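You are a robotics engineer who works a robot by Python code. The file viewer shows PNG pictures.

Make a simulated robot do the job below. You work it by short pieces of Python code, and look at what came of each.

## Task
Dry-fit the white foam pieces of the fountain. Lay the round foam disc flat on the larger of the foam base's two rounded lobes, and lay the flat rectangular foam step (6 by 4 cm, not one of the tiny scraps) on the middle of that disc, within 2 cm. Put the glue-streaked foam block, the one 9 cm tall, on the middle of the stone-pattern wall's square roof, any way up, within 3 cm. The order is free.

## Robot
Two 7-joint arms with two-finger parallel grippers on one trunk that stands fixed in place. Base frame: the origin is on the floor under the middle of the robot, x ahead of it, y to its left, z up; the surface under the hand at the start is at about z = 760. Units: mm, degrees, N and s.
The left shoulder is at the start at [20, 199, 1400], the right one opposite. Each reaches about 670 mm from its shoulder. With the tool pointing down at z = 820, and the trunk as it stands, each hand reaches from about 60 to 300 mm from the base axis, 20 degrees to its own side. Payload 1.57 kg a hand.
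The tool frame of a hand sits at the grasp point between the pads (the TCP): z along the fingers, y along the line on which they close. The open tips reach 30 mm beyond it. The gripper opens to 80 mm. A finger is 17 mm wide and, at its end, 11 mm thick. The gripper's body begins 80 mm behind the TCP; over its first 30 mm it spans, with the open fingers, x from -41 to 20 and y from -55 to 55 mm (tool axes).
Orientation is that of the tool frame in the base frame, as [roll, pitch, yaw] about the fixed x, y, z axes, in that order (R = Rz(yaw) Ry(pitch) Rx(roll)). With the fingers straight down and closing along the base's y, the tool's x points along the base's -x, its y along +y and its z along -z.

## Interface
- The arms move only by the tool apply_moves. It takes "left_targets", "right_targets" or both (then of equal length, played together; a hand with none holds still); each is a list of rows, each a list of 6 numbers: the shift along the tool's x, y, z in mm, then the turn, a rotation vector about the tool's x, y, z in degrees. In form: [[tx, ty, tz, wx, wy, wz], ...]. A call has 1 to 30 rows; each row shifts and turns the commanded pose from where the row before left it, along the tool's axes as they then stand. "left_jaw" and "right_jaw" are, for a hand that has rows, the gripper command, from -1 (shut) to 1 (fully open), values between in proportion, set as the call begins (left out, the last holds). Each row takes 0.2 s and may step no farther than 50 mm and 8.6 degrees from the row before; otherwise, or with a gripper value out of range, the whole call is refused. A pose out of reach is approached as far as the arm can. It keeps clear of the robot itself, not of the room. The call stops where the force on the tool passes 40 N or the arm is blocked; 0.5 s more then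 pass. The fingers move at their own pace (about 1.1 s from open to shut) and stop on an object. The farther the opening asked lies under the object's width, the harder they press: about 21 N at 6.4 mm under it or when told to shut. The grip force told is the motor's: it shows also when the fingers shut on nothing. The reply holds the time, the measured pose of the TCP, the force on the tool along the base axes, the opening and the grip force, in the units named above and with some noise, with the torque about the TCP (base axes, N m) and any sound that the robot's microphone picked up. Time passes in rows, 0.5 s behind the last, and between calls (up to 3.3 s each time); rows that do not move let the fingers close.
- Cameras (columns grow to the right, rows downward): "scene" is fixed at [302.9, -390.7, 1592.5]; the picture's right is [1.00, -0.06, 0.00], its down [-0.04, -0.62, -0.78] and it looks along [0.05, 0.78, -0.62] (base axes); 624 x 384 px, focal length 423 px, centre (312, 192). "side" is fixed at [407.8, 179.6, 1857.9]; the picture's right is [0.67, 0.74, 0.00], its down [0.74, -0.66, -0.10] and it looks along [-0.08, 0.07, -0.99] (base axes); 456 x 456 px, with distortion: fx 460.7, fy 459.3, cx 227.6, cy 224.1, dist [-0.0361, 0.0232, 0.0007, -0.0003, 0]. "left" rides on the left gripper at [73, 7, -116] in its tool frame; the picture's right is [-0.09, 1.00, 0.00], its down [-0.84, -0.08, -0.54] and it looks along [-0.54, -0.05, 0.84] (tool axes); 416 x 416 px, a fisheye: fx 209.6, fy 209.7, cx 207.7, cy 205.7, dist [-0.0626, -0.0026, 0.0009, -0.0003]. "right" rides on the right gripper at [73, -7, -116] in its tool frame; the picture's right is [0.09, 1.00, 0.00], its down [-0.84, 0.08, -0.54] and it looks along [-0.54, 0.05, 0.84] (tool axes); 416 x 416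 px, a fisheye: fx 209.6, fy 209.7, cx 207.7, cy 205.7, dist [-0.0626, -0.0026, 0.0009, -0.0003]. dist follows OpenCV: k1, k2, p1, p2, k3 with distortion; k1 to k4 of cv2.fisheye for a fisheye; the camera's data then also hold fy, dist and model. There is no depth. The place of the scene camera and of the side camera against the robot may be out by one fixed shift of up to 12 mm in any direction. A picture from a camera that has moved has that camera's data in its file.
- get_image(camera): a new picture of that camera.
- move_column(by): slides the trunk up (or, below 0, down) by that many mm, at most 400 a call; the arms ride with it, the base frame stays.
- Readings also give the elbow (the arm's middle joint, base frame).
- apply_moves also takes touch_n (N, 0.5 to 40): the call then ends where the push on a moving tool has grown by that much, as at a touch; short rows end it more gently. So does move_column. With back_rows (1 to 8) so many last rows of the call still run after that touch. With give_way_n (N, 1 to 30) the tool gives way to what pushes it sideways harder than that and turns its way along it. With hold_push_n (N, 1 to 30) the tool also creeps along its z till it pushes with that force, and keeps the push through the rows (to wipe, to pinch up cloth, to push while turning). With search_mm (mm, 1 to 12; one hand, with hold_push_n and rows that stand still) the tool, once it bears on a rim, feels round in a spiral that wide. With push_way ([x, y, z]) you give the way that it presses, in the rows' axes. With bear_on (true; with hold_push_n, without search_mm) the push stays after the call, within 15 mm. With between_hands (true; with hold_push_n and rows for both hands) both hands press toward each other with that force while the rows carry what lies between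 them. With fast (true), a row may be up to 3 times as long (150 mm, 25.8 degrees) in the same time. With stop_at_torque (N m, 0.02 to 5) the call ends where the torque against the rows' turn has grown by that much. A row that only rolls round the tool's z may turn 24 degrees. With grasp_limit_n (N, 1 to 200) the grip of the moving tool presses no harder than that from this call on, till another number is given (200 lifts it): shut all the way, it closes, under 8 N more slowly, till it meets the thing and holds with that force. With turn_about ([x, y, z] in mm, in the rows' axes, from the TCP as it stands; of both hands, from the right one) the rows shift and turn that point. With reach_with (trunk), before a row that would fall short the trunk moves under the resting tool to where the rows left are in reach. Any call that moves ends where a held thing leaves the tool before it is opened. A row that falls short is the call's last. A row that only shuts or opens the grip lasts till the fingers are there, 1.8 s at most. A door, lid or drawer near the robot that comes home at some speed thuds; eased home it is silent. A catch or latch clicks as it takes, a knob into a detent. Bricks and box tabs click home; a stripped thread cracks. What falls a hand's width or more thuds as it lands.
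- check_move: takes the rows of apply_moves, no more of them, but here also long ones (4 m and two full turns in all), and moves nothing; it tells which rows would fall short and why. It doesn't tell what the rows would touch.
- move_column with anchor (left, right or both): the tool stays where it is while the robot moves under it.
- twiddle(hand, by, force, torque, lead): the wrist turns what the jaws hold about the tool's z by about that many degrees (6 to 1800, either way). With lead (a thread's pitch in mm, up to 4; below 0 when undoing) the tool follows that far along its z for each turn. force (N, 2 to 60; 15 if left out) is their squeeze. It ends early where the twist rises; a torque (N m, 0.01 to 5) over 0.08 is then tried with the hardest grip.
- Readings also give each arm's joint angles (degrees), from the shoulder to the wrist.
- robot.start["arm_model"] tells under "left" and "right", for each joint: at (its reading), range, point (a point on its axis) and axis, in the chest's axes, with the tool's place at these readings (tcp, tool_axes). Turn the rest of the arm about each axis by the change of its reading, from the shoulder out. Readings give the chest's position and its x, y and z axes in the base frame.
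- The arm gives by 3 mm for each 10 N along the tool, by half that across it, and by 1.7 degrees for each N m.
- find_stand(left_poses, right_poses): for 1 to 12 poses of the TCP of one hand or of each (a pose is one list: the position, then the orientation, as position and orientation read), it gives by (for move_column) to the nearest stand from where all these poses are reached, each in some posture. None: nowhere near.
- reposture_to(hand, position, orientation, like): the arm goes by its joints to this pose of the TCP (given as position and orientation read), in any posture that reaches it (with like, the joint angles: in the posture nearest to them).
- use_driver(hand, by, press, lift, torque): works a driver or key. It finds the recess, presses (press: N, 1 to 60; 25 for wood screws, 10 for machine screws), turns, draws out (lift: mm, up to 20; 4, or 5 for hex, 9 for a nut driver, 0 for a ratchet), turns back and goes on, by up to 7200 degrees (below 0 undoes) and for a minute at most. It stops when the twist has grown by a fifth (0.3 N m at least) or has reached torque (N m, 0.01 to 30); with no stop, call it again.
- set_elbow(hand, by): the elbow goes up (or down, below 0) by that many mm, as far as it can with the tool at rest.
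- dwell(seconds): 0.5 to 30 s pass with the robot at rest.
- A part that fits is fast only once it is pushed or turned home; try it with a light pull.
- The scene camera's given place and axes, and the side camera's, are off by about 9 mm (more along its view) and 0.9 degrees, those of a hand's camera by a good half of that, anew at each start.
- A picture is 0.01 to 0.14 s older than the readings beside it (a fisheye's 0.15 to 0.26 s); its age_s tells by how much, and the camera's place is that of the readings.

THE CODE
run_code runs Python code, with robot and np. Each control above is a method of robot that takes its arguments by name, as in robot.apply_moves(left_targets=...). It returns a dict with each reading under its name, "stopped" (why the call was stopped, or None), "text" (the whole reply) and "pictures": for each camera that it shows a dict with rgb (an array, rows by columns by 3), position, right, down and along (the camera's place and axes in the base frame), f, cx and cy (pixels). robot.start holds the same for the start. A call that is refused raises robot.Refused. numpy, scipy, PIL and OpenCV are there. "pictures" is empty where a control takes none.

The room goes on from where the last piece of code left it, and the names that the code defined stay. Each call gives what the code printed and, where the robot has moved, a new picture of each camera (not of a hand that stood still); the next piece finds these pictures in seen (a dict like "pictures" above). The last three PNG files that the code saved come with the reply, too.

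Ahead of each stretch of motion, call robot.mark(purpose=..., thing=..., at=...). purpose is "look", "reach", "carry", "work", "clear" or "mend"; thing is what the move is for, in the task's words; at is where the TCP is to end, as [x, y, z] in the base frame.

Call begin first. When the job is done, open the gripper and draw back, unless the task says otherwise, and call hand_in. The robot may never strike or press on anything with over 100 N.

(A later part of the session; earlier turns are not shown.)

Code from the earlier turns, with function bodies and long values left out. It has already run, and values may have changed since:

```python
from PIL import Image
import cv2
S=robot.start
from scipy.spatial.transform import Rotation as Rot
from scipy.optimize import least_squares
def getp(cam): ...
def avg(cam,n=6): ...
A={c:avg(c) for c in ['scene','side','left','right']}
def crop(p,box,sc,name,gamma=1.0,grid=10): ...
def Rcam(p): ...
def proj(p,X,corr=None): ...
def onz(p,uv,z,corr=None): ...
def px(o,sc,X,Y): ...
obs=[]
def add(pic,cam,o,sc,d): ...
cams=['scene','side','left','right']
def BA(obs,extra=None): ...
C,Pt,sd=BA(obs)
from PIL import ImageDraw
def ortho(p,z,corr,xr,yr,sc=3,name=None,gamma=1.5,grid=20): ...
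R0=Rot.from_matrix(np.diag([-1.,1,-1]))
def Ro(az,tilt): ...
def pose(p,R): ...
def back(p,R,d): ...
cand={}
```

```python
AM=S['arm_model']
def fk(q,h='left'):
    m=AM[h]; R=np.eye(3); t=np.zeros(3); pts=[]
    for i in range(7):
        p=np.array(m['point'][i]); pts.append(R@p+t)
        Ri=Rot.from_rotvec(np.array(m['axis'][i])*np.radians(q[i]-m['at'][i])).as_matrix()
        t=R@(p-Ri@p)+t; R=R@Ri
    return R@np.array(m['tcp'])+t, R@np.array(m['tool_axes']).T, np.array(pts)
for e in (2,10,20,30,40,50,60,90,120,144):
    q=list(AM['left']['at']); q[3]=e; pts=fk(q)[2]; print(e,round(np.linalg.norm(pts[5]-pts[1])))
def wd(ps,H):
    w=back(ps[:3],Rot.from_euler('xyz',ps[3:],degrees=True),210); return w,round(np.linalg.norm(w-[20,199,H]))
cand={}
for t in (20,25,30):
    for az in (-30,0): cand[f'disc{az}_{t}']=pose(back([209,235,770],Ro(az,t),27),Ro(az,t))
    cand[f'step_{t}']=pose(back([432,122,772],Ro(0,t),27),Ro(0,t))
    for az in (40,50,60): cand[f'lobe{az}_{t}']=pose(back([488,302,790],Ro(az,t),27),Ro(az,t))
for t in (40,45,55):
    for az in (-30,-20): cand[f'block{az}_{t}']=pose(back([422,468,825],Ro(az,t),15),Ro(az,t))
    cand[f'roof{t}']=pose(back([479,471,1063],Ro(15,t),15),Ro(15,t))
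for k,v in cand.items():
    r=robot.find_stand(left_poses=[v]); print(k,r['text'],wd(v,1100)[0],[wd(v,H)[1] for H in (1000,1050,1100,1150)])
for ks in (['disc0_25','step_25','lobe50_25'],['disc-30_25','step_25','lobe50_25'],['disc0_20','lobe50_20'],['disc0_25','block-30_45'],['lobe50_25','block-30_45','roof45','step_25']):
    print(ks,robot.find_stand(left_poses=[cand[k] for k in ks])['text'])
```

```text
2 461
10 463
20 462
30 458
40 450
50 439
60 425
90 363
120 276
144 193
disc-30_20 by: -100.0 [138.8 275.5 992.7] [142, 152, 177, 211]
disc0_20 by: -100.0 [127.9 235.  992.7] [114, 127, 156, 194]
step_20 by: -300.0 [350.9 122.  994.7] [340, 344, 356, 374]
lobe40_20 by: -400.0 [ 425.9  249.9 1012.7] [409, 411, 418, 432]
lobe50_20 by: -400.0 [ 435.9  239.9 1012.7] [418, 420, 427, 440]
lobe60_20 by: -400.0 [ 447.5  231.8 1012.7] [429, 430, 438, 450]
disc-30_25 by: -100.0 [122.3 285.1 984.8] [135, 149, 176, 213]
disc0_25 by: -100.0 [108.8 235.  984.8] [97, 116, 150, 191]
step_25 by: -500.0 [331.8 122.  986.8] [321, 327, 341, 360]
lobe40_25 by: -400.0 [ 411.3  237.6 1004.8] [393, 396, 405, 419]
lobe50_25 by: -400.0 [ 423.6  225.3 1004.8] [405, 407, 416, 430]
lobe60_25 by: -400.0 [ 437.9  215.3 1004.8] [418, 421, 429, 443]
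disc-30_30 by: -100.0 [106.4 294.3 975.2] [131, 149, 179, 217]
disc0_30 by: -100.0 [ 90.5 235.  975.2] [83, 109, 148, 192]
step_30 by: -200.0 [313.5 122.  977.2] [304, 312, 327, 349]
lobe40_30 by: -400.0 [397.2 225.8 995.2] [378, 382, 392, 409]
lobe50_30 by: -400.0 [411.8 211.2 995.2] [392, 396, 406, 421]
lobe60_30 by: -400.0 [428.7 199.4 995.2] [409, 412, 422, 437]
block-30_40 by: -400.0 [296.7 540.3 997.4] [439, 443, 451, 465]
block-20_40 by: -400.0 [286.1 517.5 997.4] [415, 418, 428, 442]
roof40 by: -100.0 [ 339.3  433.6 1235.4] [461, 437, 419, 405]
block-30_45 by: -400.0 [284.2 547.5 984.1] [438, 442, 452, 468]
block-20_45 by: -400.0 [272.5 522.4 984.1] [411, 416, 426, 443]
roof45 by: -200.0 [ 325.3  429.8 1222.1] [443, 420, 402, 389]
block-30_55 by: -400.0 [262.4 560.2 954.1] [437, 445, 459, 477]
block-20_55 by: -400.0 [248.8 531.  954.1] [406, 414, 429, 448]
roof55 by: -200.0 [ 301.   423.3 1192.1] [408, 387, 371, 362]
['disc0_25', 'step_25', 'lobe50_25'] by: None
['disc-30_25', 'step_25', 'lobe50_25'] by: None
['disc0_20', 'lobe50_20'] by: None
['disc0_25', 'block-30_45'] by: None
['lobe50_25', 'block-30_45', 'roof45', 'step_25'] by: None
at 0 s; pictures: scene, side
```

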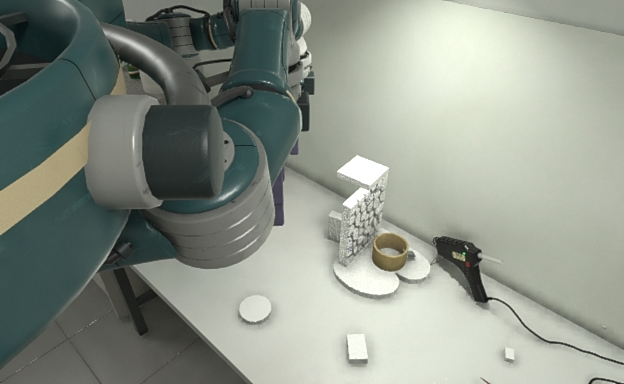

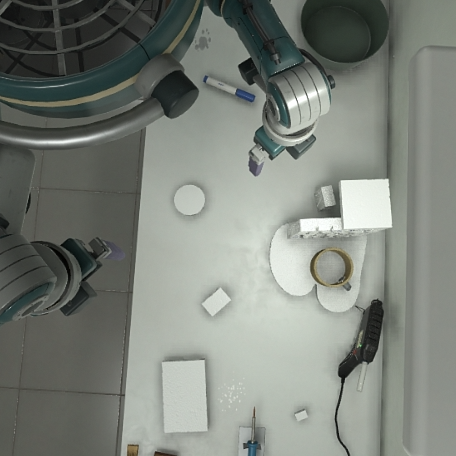

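```python
from scipy.spatial.transform import Slerp
from scipy.interpolate import PchipInterpolator
last=dict(S)
def upd(r):
    for k,v in r.items():
        if k!='pictures': last[k]=v
    return r
def cur(h='left'): return np.array(last[h+'_position'],float),Rot.from_euler('xyz',last[h+'_orientation'],degrees=True)
def torows(ps,Rs):
    return [[float(v) for v in list(Rs[i].inv().apply(ps[i+1]-ps[i]))+list((Rs[i].inv()*Rs[i+1]).as_rotvec(degrees=True))] for i in range(len(ps)-1)]
def path(wps,h='left',v=35,w=6.5,n=None,start=None,ret=False):
    p0,Rr=start or cur(h)
    ps=[p0]+[np.array(a,float) for a,_ in wps]; Rs=[Rr]+[b for _,b in wps]
    seg=[max(np.linalg.norm(ps[i+1]-ps[i])/v,np.degrees((Rs[i].inv()*Rs[i+1]).magnitude())/w,1e-3) for i in range(len(wps))]
    t=np.concatenate([[0],np.cumsum(seg)])
    n=n or int(np.ceil(t[-1]*1.1))+2
    wt=np.ones(n)
    if n>=4: wt[0]=wt[-1]=0.35; wt[1]=wt[-2]=0.75
    s=np.clip(np.concatenate([[0],np.cumsum(wt)])/wt.sum()*t[-1],0,t[-1])
    P_=PchipInterpolator(t,np.array(ps))(s); R_=Slerp(t,Rot.concatenate(Rs))(s)
    rows=torows(P_,R_)
    return (rows,P_,R_) if ret else rows
def show(r):
    print('stopped:',r['stopped'])
    for k in ['clock','left_position','left_orientation','left_wrist_force','left_width','left_gripper_force','left_joint angles','left_elbow','right_position','chest position']:
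        if k in r: print(' ',k,r[k])
    for l in r['text'].split('\n'):
        if 'sound' in l.lower() or 'heard' in l.lower(): print(l)
Rd=Ro(20,18)
hov=back([209,235,835],Rd,30)
robot.mark(purpose='reach',thing='round foam disc',at=[float(v) for v in back([209,235,771],Rd,30)])
r=upd(robot.move_column(by=-150)); show(r)
L=path([(hov,Rd)]); Rr=path([([270,-110,cur('right')[0][2]],cur('right')[1])],'right',n=len(L))
print(len(L)); print(robot.check_move(left_targets=L,right_targets=Rr)['text'])
```

```text
stopped: None
  clock 2.4
  left_position [314.5, 375.9, 1019.0]
  left_orientation [180.0, 0.0, -179.8]
  left_wrist_force [-0.1, -0.3, 0.1]
  left_width 79.6
  left_gripper_force 0.0
  left_joint angles [39.5, 69.3, -31.1, 97.1, 75.2, -101.7, 17.8]
  left_elbow [97.6, 415.2, 1188.7]
  right_position [292.1, 50.7, 1124.0]
  chest position [-0.1, -0.3, 1250.5]
10
right hand would fall short: row 8, 9, 10 (row 8: the arm would meet the robot's body; short by 19.0 mm and 0.0 degrees; the last pose is in reach with the trunk moved by 50.0 mm; with reach_with the robot looks for a place from which the rows are in reach)
at 2 s; pictures: scene, right, left, side
```

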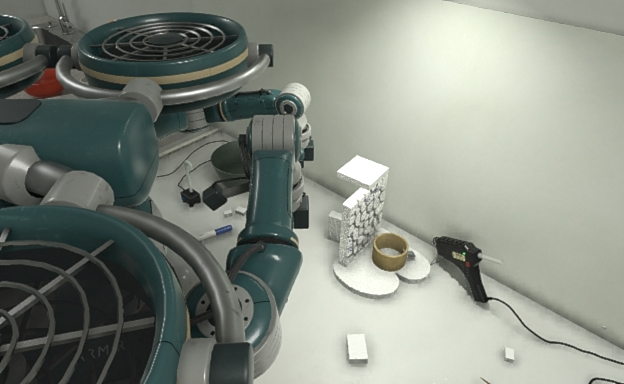

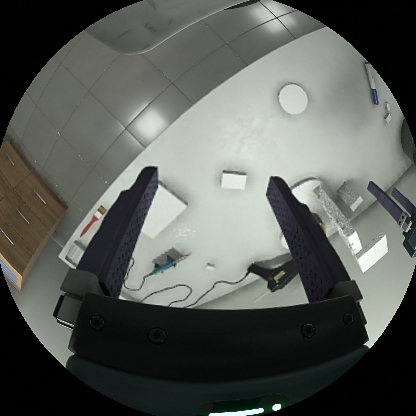

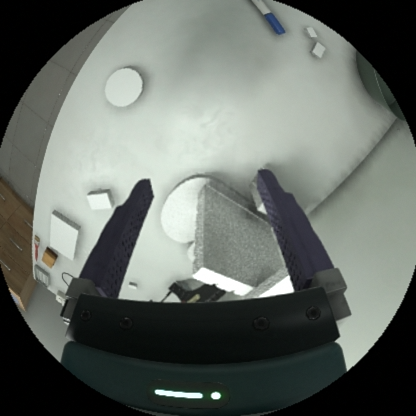

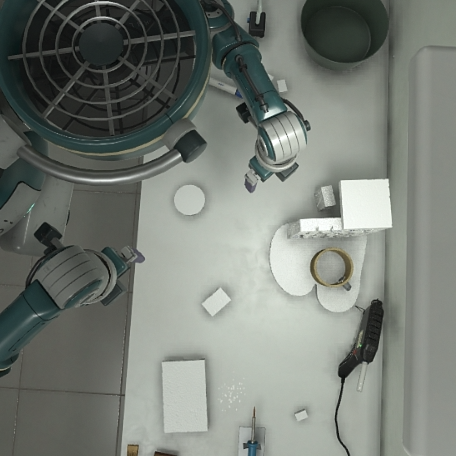

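```python
A2={c:avg(c,4) for c in ['left','right']}
for tgt in ([320,-110,1080],[340,-100,1100],[300,-110,1060]):
    Rr=path([(tgt,cur('right')[1])],'right',n=len(L))
    print(tgt,robot.check_move(left_targets=L,right_targets=Rr)['text'])
crop(A2['left'],(75,55,165,220),6,'a.png',2)
crop(A2['left'],(155,160,295,300),7,'b.png',1.5)
crop(A2['right'],(210,70,400,280),5,'c.png',2)
```

```text
[320, -110, 1080] every row is in reach
[340, -100, 1100] every row is in reach
[300, -110, 1060] every row is in reach
at 2 s; pictures: scene, side, a.png, b.png, c.png
```

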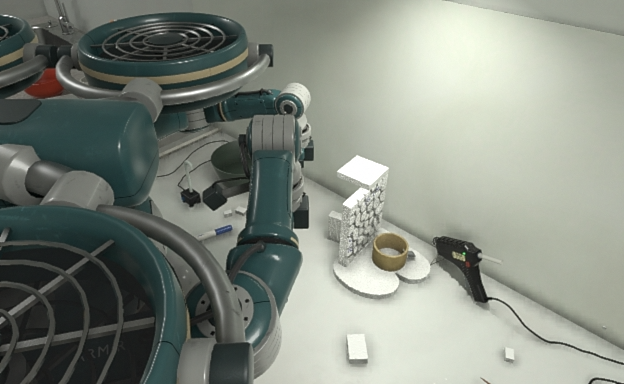

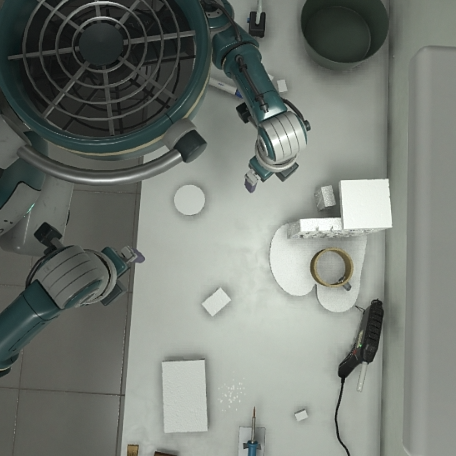

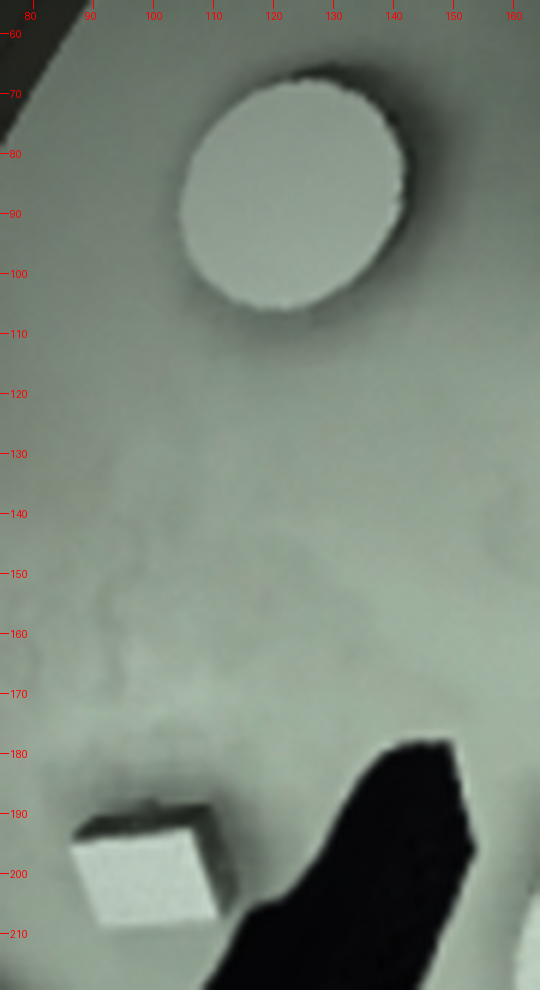

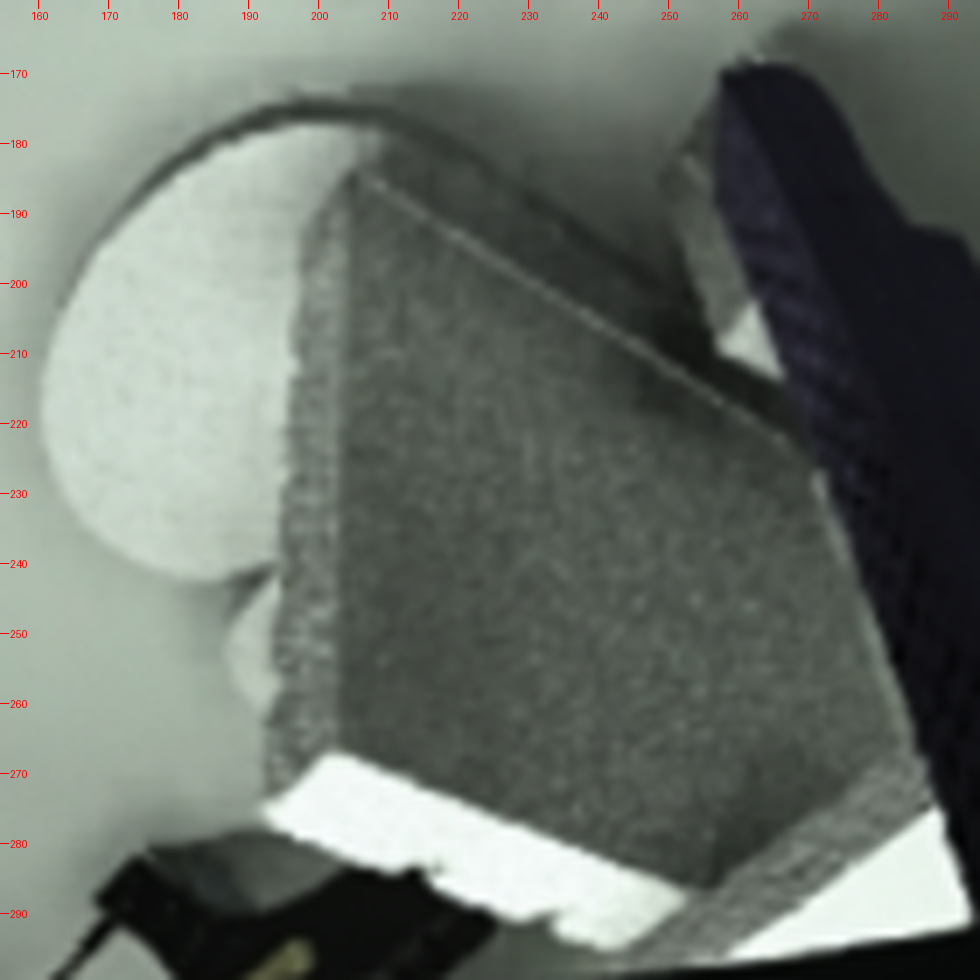

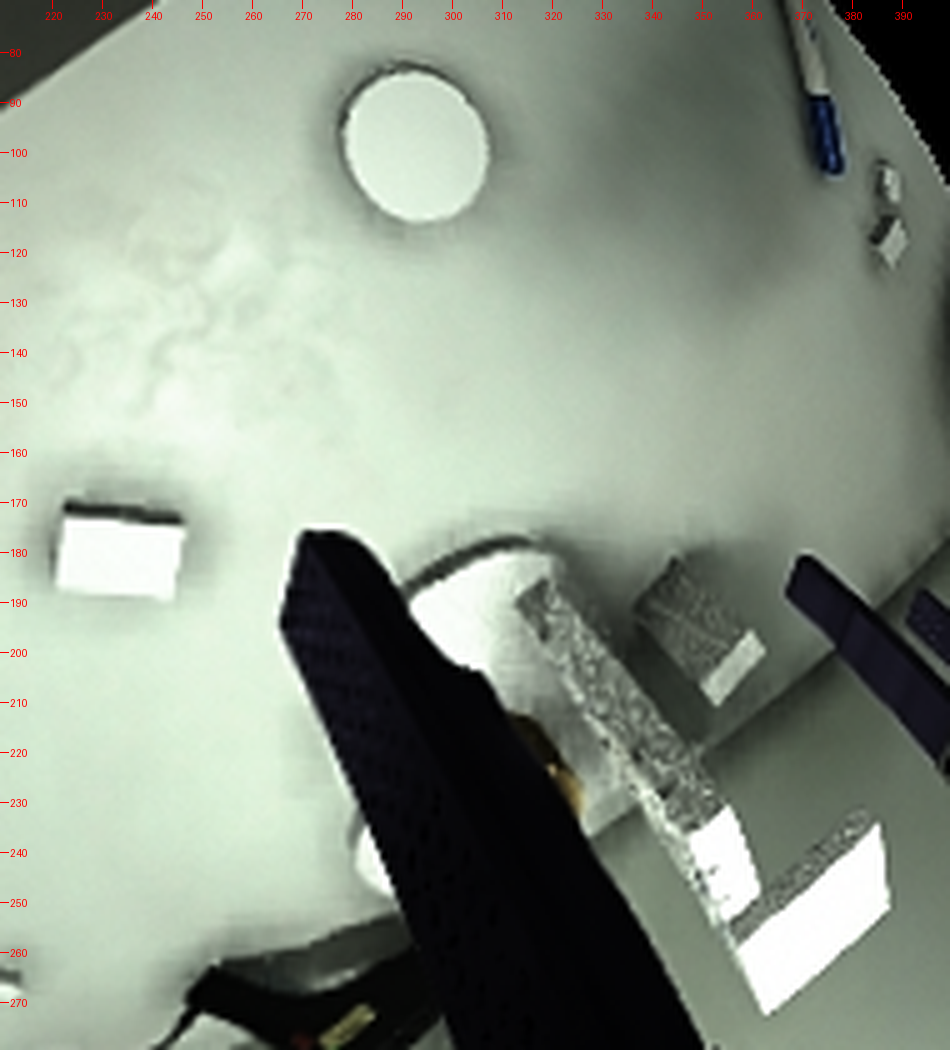

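```python
add(A2['left'],'left',(75,55),6,dict(D=(291,194),S1=(192,828),S2=(221,918),S3=(101,927),S4=(71,845)))
add(A2['left'],'left',(155,160),7,dict(W1=(332,751),W2=(260,814),B4=(716,348)))
add(A2['right'],'right',(210,70),5,dict(D=(417,146),S1=(185,526),S2=(174,600),S3=(56,589),S4=(63,517),B1=(752,629),B2=(766,652),B3=(717,706),B4=(701,686),W1=(729,804),W2=(688,836),R1=(877,823),R2=(891,906),R3=(768,1016),R4=(735,948),W0=(517,600)))
C,Pt,sd=BA(obs)
for c in cams: print(c,np.round(C[c],2))
for k in Pt: print(k,Pt[k],sd[1][k])
hov=back([Pt['D'][0],Pt['D'][1],Pt['D'][2]+35],Rd,30)
L=path([(hov,Rd)]); Rr=path([([320,-110,1085],cur('right')[1])],'right',n=len(L))
t=robot.check_move(left_targets=L,right_targets=Rr)['text']; print(t)
if 'every row' in t:
    r=upd(robot.apply_moves(left_targets=L,right_targets=Rr,left_jaw=1)); show(r); print(hov)
    A3={c:avg(c,5) for c in ['left','right','scene','side']}
    crop(A3['left'],(110,110,310,310),5,'a.png',1.3)
```

```text
cost 38.38049520692465 118
scene [ 2.9 -8.8  3.9 -0.9  0.4  0.8]
side [ 0.3 -6.5 -9.2 -0.5 -0.2  0.1]
left [ 0.2  0.5 -2.9 -0.  -0.3  0. ]
right [-1.9 -1.4  5.3  0.1 -0.  -0.8]
B1 [397.5 472.8 858.2] [2.8 2.7 3.2]
B2 [410.  493.3 857.4] [2.9 2.7 3.3]
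B3 [447.8 471.  857.3] [2.9 2.7 3.3]
B4 [436.1 449.9 856.3] [2.9 2.6 3.1]
D [210.4 239.1 780.8] [2.5 2.3 3.3]
R1 [ 413.7  468.4 1004. ] [2.7 2.6 2.9]
R2 [ 472.7  538.9 1005.5] [2.9 2.8 3. ]
R3 [ 544.9  479.4 1004.4] [3.  2.7 2.9]
R4 [ 486.3  408.6 1003. ] [2.8 2.5 2.8]
S1 [414.1 156.  787.2] [2.7 2.4 3.1]
S2 [452.5 155.3 788.1] [2.8 2.4 3.1]
S3 [452.   97.4 786.4] [2.8 2.4 3.1]
S4 [414.2  97.5 786.6] [2.7 2.4 3.1]
W0 [433.9 349.9 789.1] [2.9 2.7 3.5]
W1 [416.9 362.5 986.6] [2.6 2.3 2.7]
W2 [434.9 348.2 984.9] [2.6 2.3 2.7]
every row is in reach
stopped: None
  clock 4.9
  left_position [199.8, 234.9, 842.8]
  left_orientation [-179.9, 18.0, -159.9]
  left_wrist_force [0.1, -0.5, -0.2]
  left_width 79.6
  left_gripper_force 0.1
  left_joint angles [-5.2, 58.8, -49.2, 130.9, 11.6, -76.3, 84.8]
  left_elbow [22.5, 393.0, 1108.3]
  right_position [318.9, -108.9, 1085.0]
  chest position [-0.2, 0.9, 1249.1]
[201.6 236.  844.3]
at 5 s; pictures: scene, right, left, side, a.png
```

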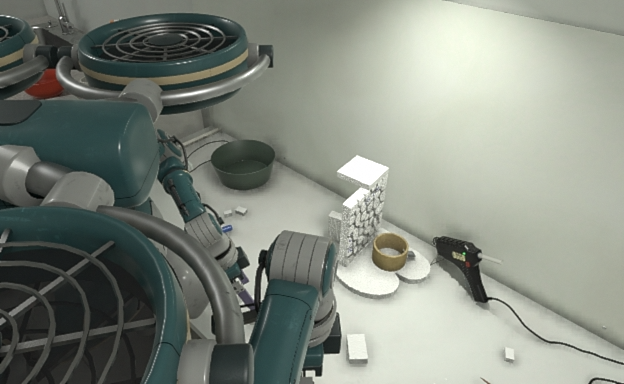

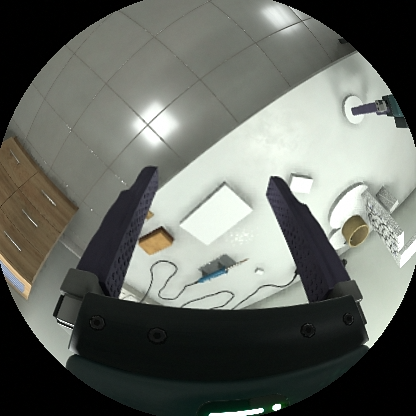

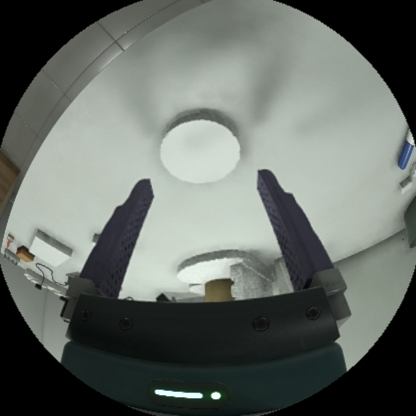

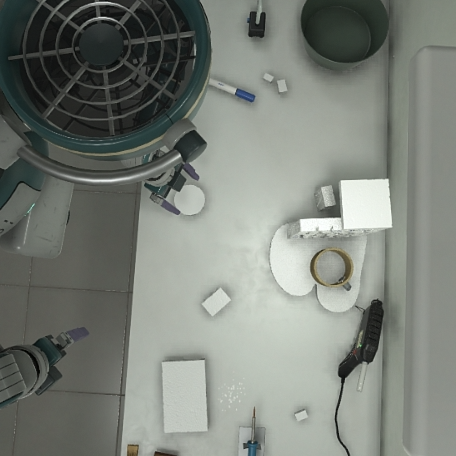

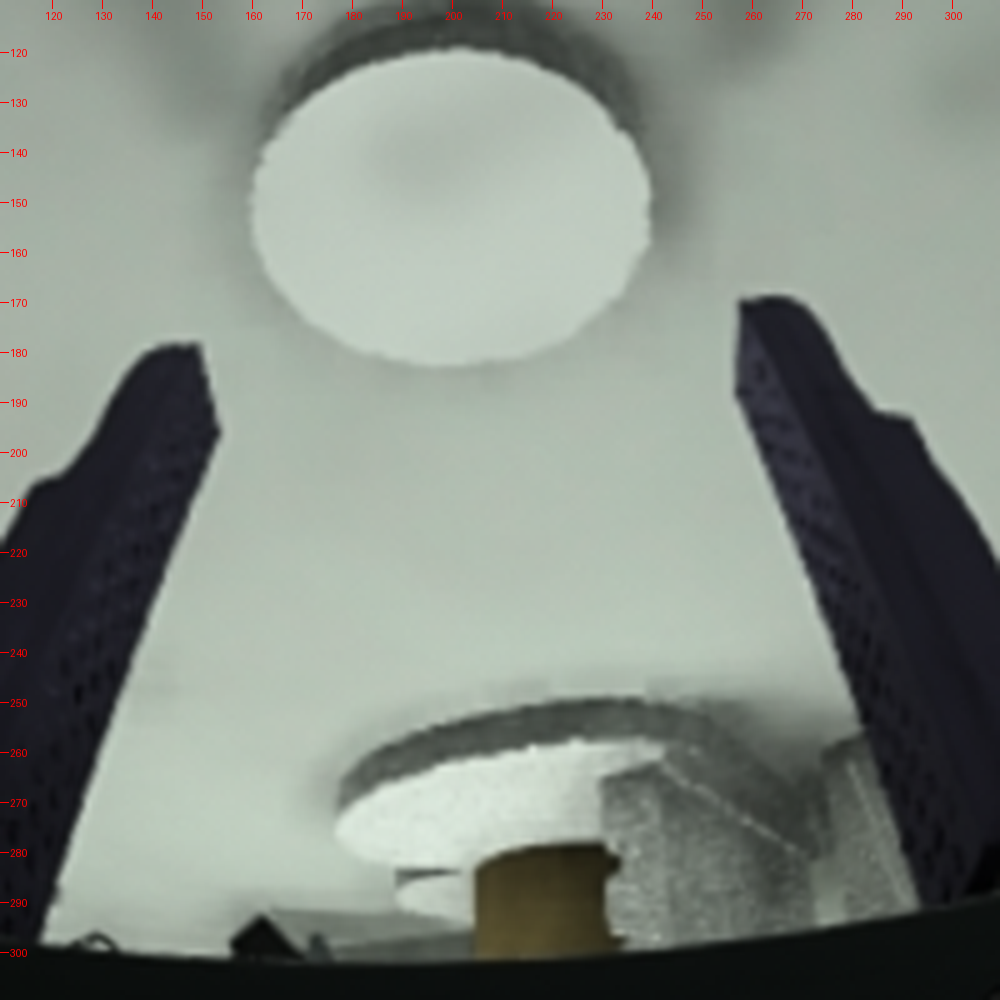

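```python
from scipy.ndimage import map_coordinates
pT,RT=cur()
tips={(8.5,39.8,30):(739,301),(-8.5,39.8,30):(736,396),(8.5,-39.8,30):(200,343),(-8.5,-39.8,30):(220,434)}
tipuv={k:px((110,110),5,*v) for k,v in tips.items()}
for k,uv in tipuv.items(): print(k,uv,proj(A3['left'],pT+RT.apply(k))[0],proj(A3['left'],pT+RT.apply(k),C['left'])[0])
print('cam in tool',RT.inv().apply(A3['left']['position']-pT))
def rim(p,c0,r0,corr,n=36,w=5):
    g=np.asarray(p['rgb'],float).mean(2); out=[]
    cc=proj(p,c0,corr)[0]
    for a in np.linspace(0,2*np.pi,n,endpoint=False):
        e=proj(p,c0+r0*np.array([np.cos(a),np.sin(a),0]),corr)[0]; d=(e-cc)/np.linalg.norm(e-cc)
        s=np.arange(-w,w,0.1); pts=e+s[:,None]*d
        v=map_coordinates(g,[pts[:,1],pts[:,0]],order=3); dv=v[10:]-v[:-10]
        out.append(pts[np.argmin(dv)+5])
    return np.array(out)
def rayf(p,uv):
    uv=np.atleast_2d(uv).astype(float); K=np.array([[p['f'],0,p['cx']],[0,p.get('fy',p['f']),p['cy']],[0,0,1]])
    if p.get('model')=='fisheye': q=cv2.fisheye.undistortPoints(uv[:,None],K,np.array(p['dist'],float))[:,0]
    else: q=cv2.undistortPoints(uv[:,None],K,np.array(p.get('dist',np.zeros(5)),float))[:,0]
    return np.c_[q,np.ones(len(q))]
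def hit(p,rays,z,corr):
    R=Rcam(p); c=p['position']+corr[:3]@R; d=Rot.from_rotvec(np.radians(corr[3:])).inv().apply(rays)@R
    return c+d*((z-c[2])/d[:,2])[:,None]
rims=[]
for p,c,w in [(A3['left'],'left',6),(A2['left'],'left',3),(A['left'],'left',3),(A['side'],'side',3),(A['scene'],'scene',2),(A2['right'],'right',3)]:
    e=rim(p,Pt['D'],37,C[c],w=w); rims.append((p,c,rayf(p,e),e))
P3,R3=pT,RT
def extra(C,Pt):
    r=[]; ds=[np.linalg.norm(hit(p,ry,Pt['D'][2],C[c])-Pt['D'],axis=1) for p,c,ry,e in rims]
    wts=[1/0.8,1/2,1/2.5,1/2.5,1/3,1/3]
    m=np.average([d.mean() for d in ds],weights=np.square(wts))
    for d,w in zip(ds,wts): r+=list((d-m)*w)
    for k,uv in tipuv.items(): r+=list((proj(A3['left'],P3+R3.apply(k),C['left'])[0]-uv)/0.8)
    return r
C,Pt,sd=BA(obs,extra)
for c in cams: print(c,np.round(C[c],2))
for k in Pt: print(k,Pt[k],sd[1][k])
for p,c,ry,e in rims:
    d=np.linalg.norm(hit(p,ry,Pt['D'][2],C[c])-Pt['D'],axis=1); print(c,round(d.mean(),2),round(d.std(),2))
for k,uv in tipuv.items(): print(k,uv,proj(A3['left'],pT+RT.apply(k),C['left'])[0])
print('disc in tool',RT.inv().apply(Pt['D']-pT))
def overlay(p,corr,box,sc,lines,name,gamma=1.3):
    im=crop(p,box,sc,None,gamma); d=ImageDraw.Draw(im)
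    for pts,col in lines:
        uv=(proj(p,pts,corr)+0.5-box[:2])*sc
        for a,b in uv: d.ellipse([a-1.5,b-1.5,a+1.5,b+1.5],fill=col)
    im.save(name)
def circ(c,r,n=48): a=np.linspace(0,2*np.pi,n,endpoint=False); return np.array(c)+r*np.c_[np.cos(a),np.sin(a),0*a]
overlay(A3['left'],C['left'],(140,90,270,200),7,[(circ(Pt['D'],37),'red'),(circ(Pt['D']-[0,0,12],37),'yellow'),(circ(Pt['D']-[0,0,18],37),'cyan')],'a.png')
crop(A3['right'],(280,80,416,260),5,'b.png',2)
```

```text
(8.5, 39.8, 30) [257.3 169.7] [255.9 167.8] [253.7 168. ]
(-8.5, 39.8, 30) [256.7 188.7] [255.7 187.2] [253.5 187.1]
(8.5, -39.8, 30) [149.5 178.1] [154.2 176.7] [153.7 176.7]
(-8.5, -39.8, 30) [153.5 196.3] [158.4 195.3] [157.8 195. ]
cam in tool [  71.6    8.7 -116.4]
cost 64.10004627254655 342
scene [ 7.5 -3.7  6.3 -0.7  0.4  1.2]
side [ 2.9 -4.4 -3.5 -0.3 -0.2  0.3]
left [ 0.4 -2.3  7.3  0.1 -0.4  0.3]
right [-5.  -2.6 15.4  0.2 -0.1 -0.5]
B1 [402.3 473.1 846.6] [1.2 1.1 1.9]
B2 [414.8 493.7 845.8] [1.3 1.2 2. ]
B3 [452.8 471.4 846. ] [1.4 1.2 2.1]
B4 [441.2 450.4 844.8] [1.3 0.9 1.8]
D [215.5 237.  770.2] [0.7 0.4 0.8]
R1 [418.2 469.  993.3] [1.2 1.2 1.6]
R2 [477.1 540.1 994.8] [1.5 1.4 1.8]
R3 [549.9 480.6 994. ] [1.5 1.1 1.6]
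R4 [491.4 409.2 992.6] [1.2 0.9 1.4]
S1 [420.6 154.7 776. ] [1.  0.8 1.4]
S2 [459.2 154.1 777. ] [1.  0.9 1.4]
S3 [459.   96.  775.5] [1.  0.9 1.4]
S4 [420.9  95.8 775.6] [1.  0.9 1.4]
W0 [439.7 349.6 777.4] [1.1 1.3 2.2]
W1 [421.9 362.7 976. ] [1.  0.6 1.1]
W2 [440.1 348.3 974.3] [1.  0.6 1.1]
left 36.84 0.39
left 37.02 0.49
left 36.8 0.73
side 36.9 0.39
scene 37.19 0.48
right 36.99 1.02
(8.5, 39.8, 30) [257.3 169.7] [256.5 168.8]
(-8.5, 39.8, 30) [256.7 188.7] [256.  189.1]
(8.5, -39.8, 30) [149.5 178.1] [149.9 177.5]
(-8.5, -39.8, 30) [153.5 196.3] [154.4 196.8]
disc in tool [ 7.7 -3.3 73.8]
at 5 s; pictures: a.png, b.png
```

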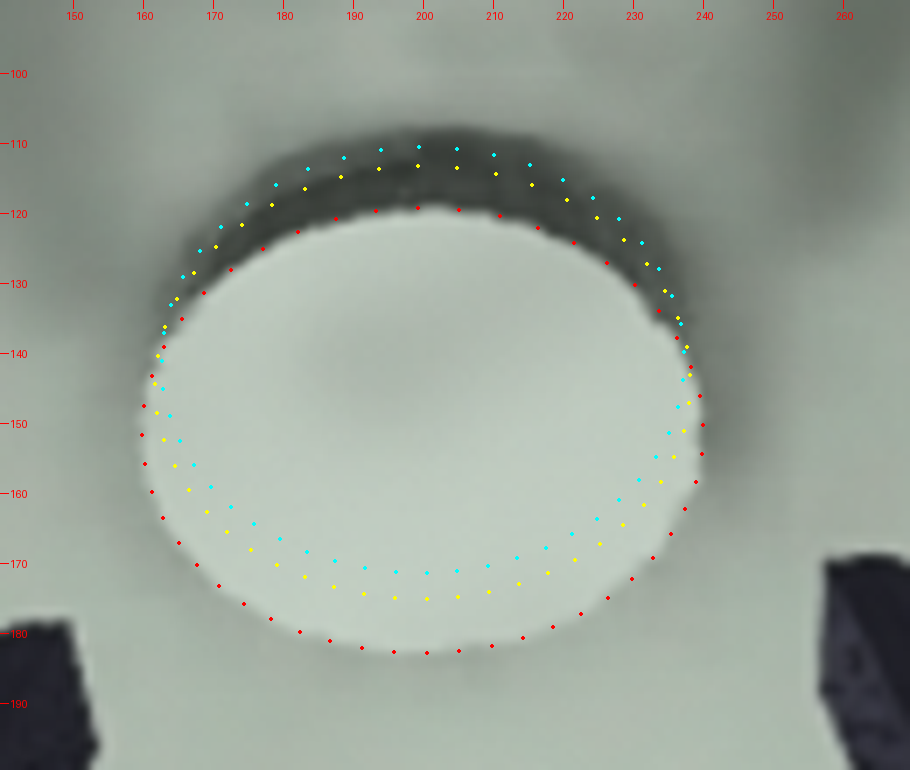

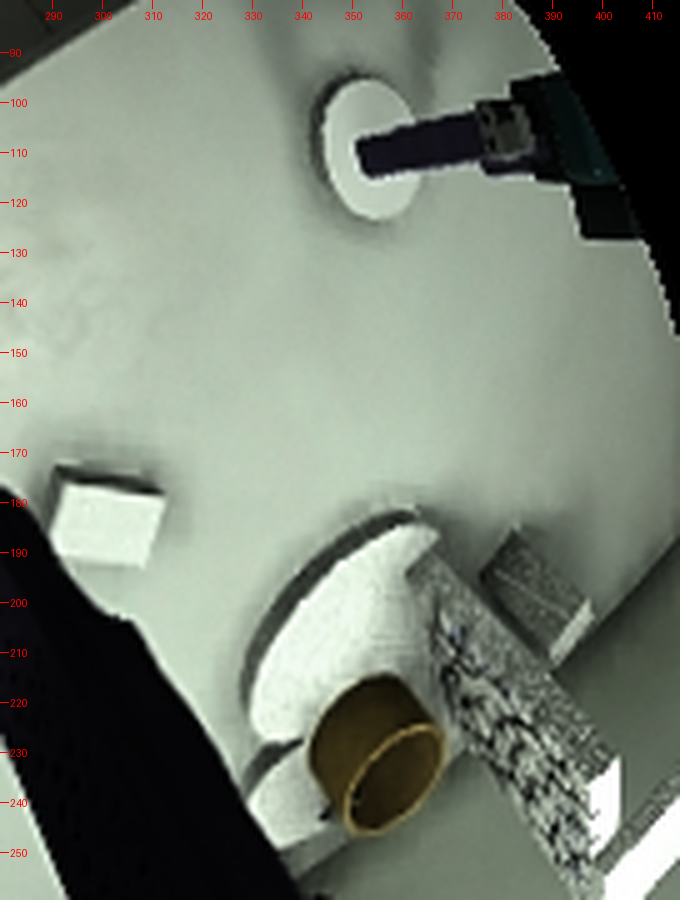

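```python
def tippts(pT,RT,w=79.6,z=30): return np.array([pT+RT.apply([sx*8.5,sy*(w/2+o),z]) for sx in(1,-1) for sy in (1,-1) for o in (0,)])
T=tippts(P3,R3)
overlay(A3['right'],C['right'],(335,85,400,135),12,[(T,'red'),(circ(Pt['D'],37),'yellow')],'a.png',0.8)
overlay(A3['side'],C['side'],(145,150,215,225),11,[(T,'red'),(circ(Pt['D'],37),'yellow')],'b.png',0.8)
P2=np.array([314.5,375.9,1019.0]); R2=Rot.from_euler('xyz',[180,0,-179.8],degrees=True)
overlay(A2['side'] if 'side' in A2 else A['side'],C['side'],(235,135,285,185),12,[(tippts(np.array(S['left_position']),R2),'red')],'c1.png',0.8)
overlay(A2['right'],C['right'],(360,170,410,220),12,[(tippts(P2,R2),'red')],'c2.png',0.8)
overlay(A3['scene'],C['scene'],(220,270,270,320),12,[(T,'red')],'c3.png',0.8)
im=Image.new('RGB',(1800,600))
for i,n in enumerate(['c1','c2','c3']): im.paste(Image.open(n+'.png'),(600*i,0))
import os
for n in ['c1','c2','c3']: os.remove(n+'.png')
im.save('c.png')
```

```text
at 5 s; pictures: a.png, b.png, c.png
```

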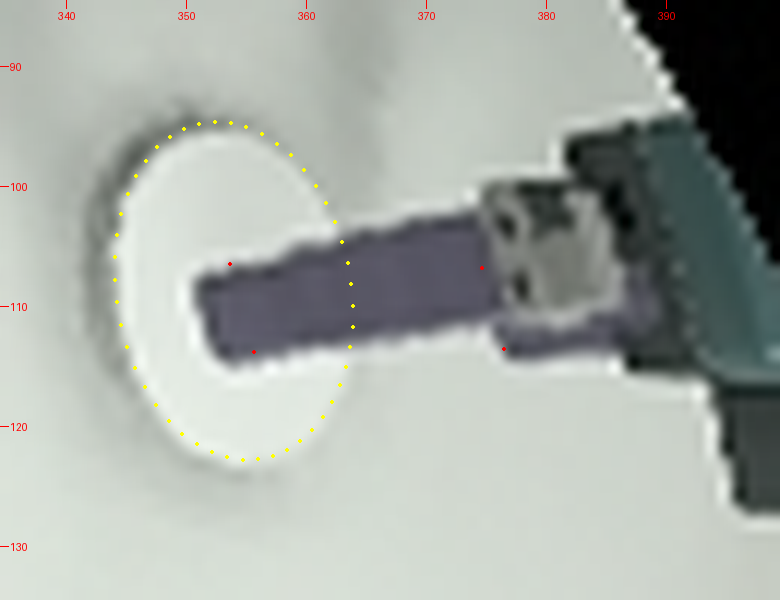

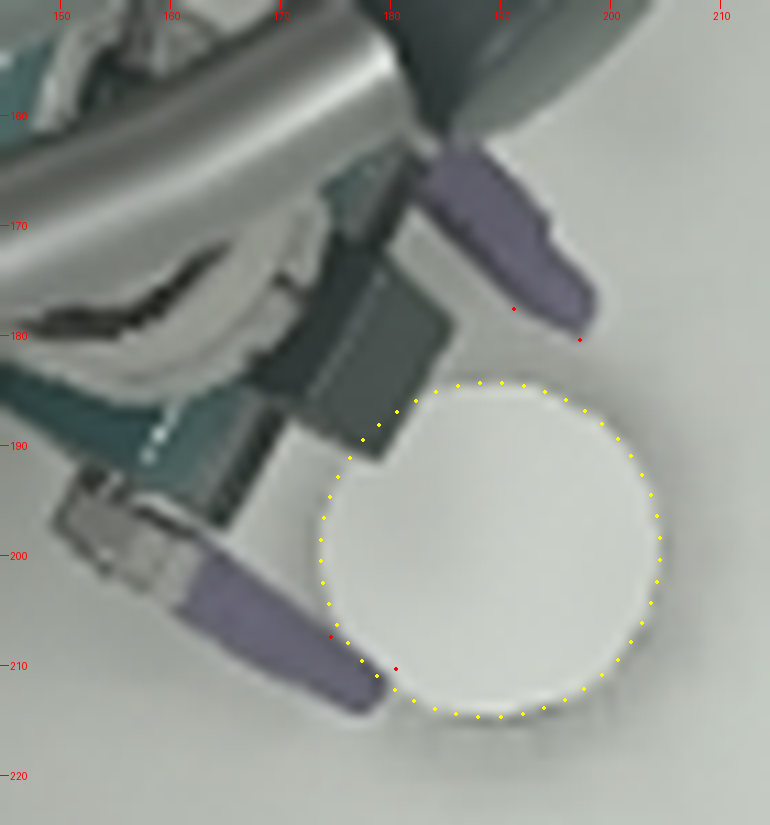

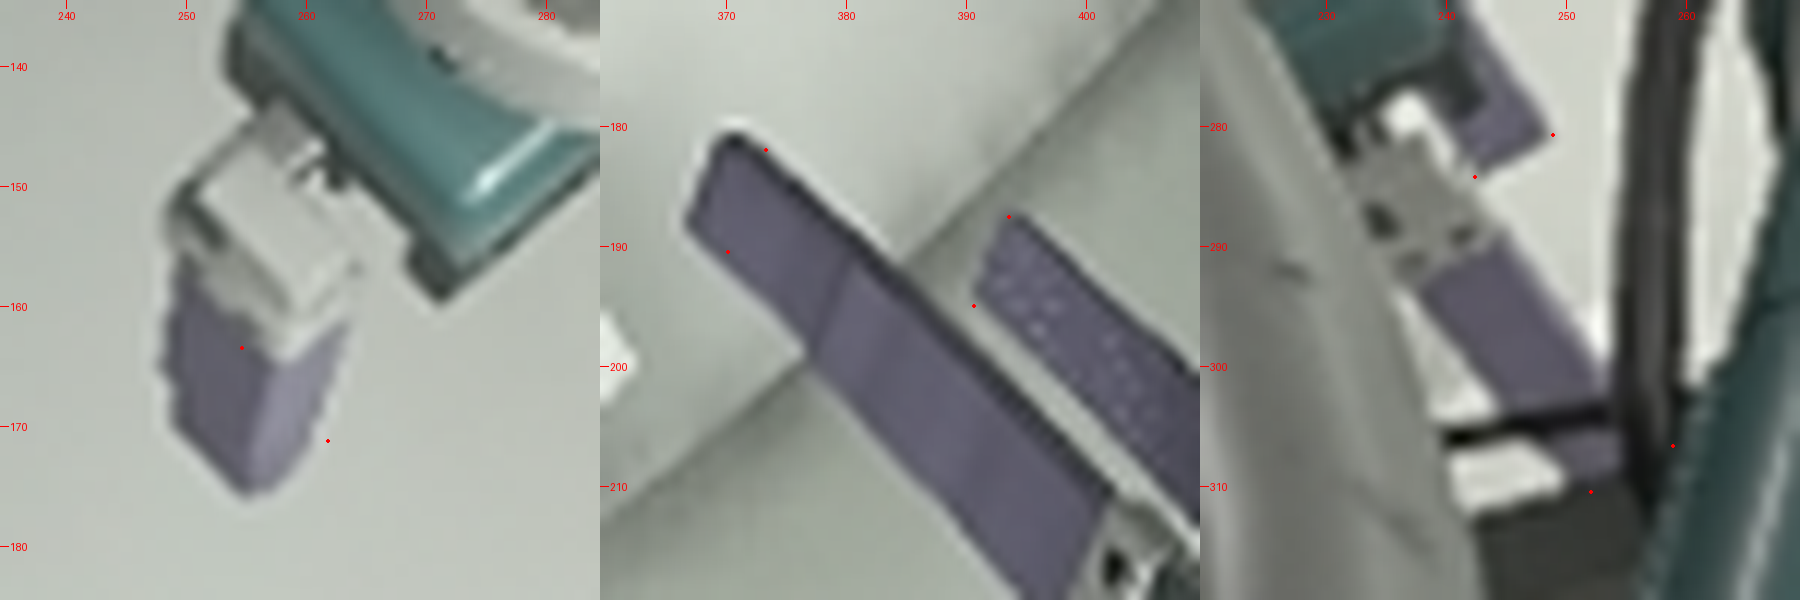

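```python
def go(wps,v=35,w=6.5,n=None,**kw):
    L=path(wps,v=v,w=w,n=n); t=robot.check_move(left_targets=L)['text']
    if 'every row' not in t: print('NOT MOVED',t); return None
    r=upd(robot.apply_moves(left_targets=L,**kw)); show(r); print('  aim',np.array(wps[-1][0]),len(L),'rows'); return r
Dg=back([Pt['D'][0]+1.1,Pt['D'][1]+0.4,762.5],Rd,30)
robot.mark(purpose='reach',thing='round foam disc',at=[float(v) for v in Dg])
go([(Dg+[0,0,15],Rd)],v=15)
A4={c:avg(c,4) for c in ['left','right']}
P4,R4=cur()
e=rim(A4['left'],Pt['D'],37,C['left'],w=6); H=hit(A4['left'],rayf(A4['left'],e),Pt['D'][2],C['left'])
def fitc(H):
    r=least_squares(lambda q:np.linalg.norm(H[:,:2]-q[:2],axis=1)-q[2],[*H[:,:2].mean(0),37],loss='soft_l1',f_scale=0.5); return r.x
print(fitc(H)); Ht=R4.inv().apply(H-P4); print('tool y range',Ht[:,1].min(),Ht[:,1].max())
overlay(A4['left'],C['left'],(120,110,290,240),6,[(circ(Pt['D'],37),'red'),(tippts(P4,R4),'yellow'),(tippts(P4-[0,0,7],R4),'cyan')],'a.png')
```

```text
stopped: None
  clock 6.3
  left_position [210.3, 235.9, 806.8]
  left_orientation [-179.8, 18.1, -159.9]
  left_wrist_force [-0.1, -0.9, 0.4]
  left_width 79.6
  left_gripper_force 0.0
  left_joint angles [-4.2, 53.6, -50.6, 120.2, 9.5, -70.3, 82.3]
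  left_elbow [25.4, 379.1, 1088.6]
  right_position [318.9, -108.9, 1085.2]
  chest position [-0.2, 0.9, 1249.1]
  aim [207.9 234.2 806. ] 5 rows
[217.3 236.4  36.4]
tool y range -37.80914185296569 34.6811207980774
at 6 s; pictures: scene, left, side, a.png
```

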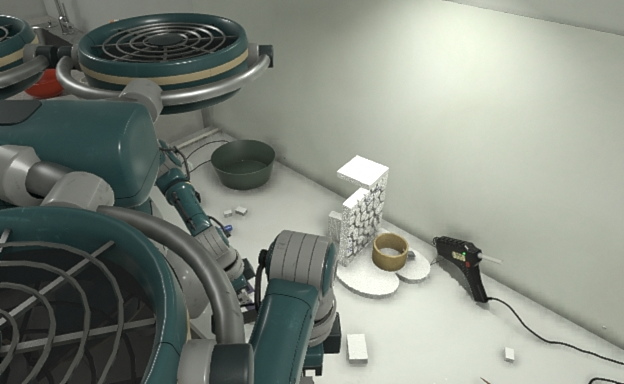

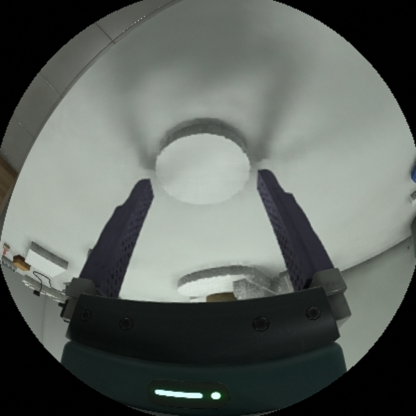

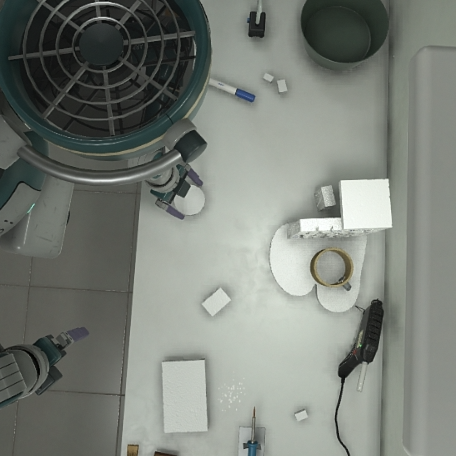

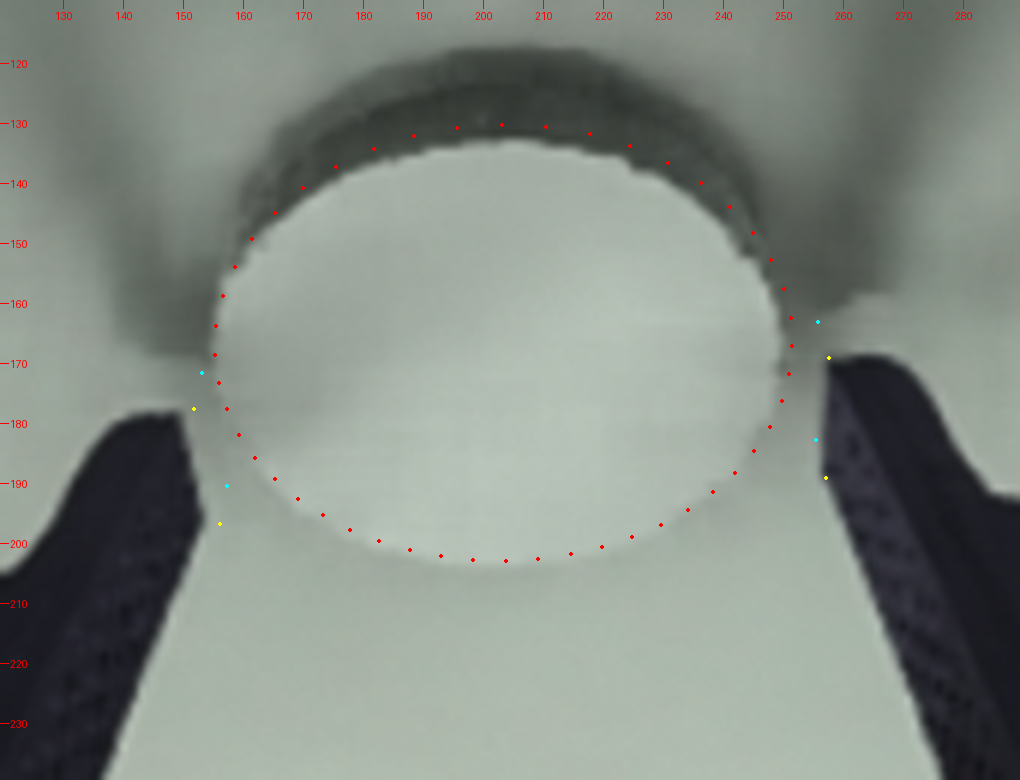

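```python
u=np.array([np.cos(np.radians(20)),np.sin(np.radians(20)),0]); l=np.array([-u[1],u[0],0])
r=go([(P4-1.2*u-0.6*l-[0,0,16.3],R4)],n=4,touch_n=3)
if r and not r['stopped']:
    r=upd(robot.apply_moves(left_targets=[[0]*6],left_jaw=-1,grasp_limit_n=8)); show(r)
A5={c:avg(c,4) for c in ['left','right']}
P5,R5=cur()
overlay(A5['left'],C['left'],(120,110,290,240),6,[(circ(Pt['D'],37),'red'),(tippts(P5,R5,last['left_width']),'yellow')],'a.png')
crop(A5['right'],(325,85,390,135),12,'b.png')
```

```text
stopped: None
  clock 7.5
  left_position [208.9, 235.1, 791.5]
  left_orientation [180.0, 18.0, -160.1]
  left_wrist_force [0.1, -0.3, 2.6]
  left_width 79.6
  left_gripper_force 0.0
  left_joint angles [-4.5, 51.3, -51.4, 115.9, 7.7, -67.7, 82.1]
  left_elbow [22.2, 373.5, 1082.0]
  right_position [319.0, -108.7, 1085.2]
  chest position [-0.2, 1.0, 1249.1]
  aim [209.4 234.9 790.5] 4 rows
stopped: None
  clock 8.4
  left_position [208.8, 235.4, 791.5]
  left_orientation [179.9, 18.0, -160.1]
  left_wrist_force [-0.8, -0.4, 4.3]
  left_width 73.5
  left_gripper_force 5.7
  left_joint angles [-4.5, 51.3, -51.4, 115.9, 7.7, -67.8, 82.0]
  left_elbow [22.2, 373.5, 1082.0]
  right_position [318.9, -108.7, 1085.1]
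  chest position [-0.2, 1.0, 1249.1]
at 8 s; pictures: scene, left, side, a.png, b.png
```

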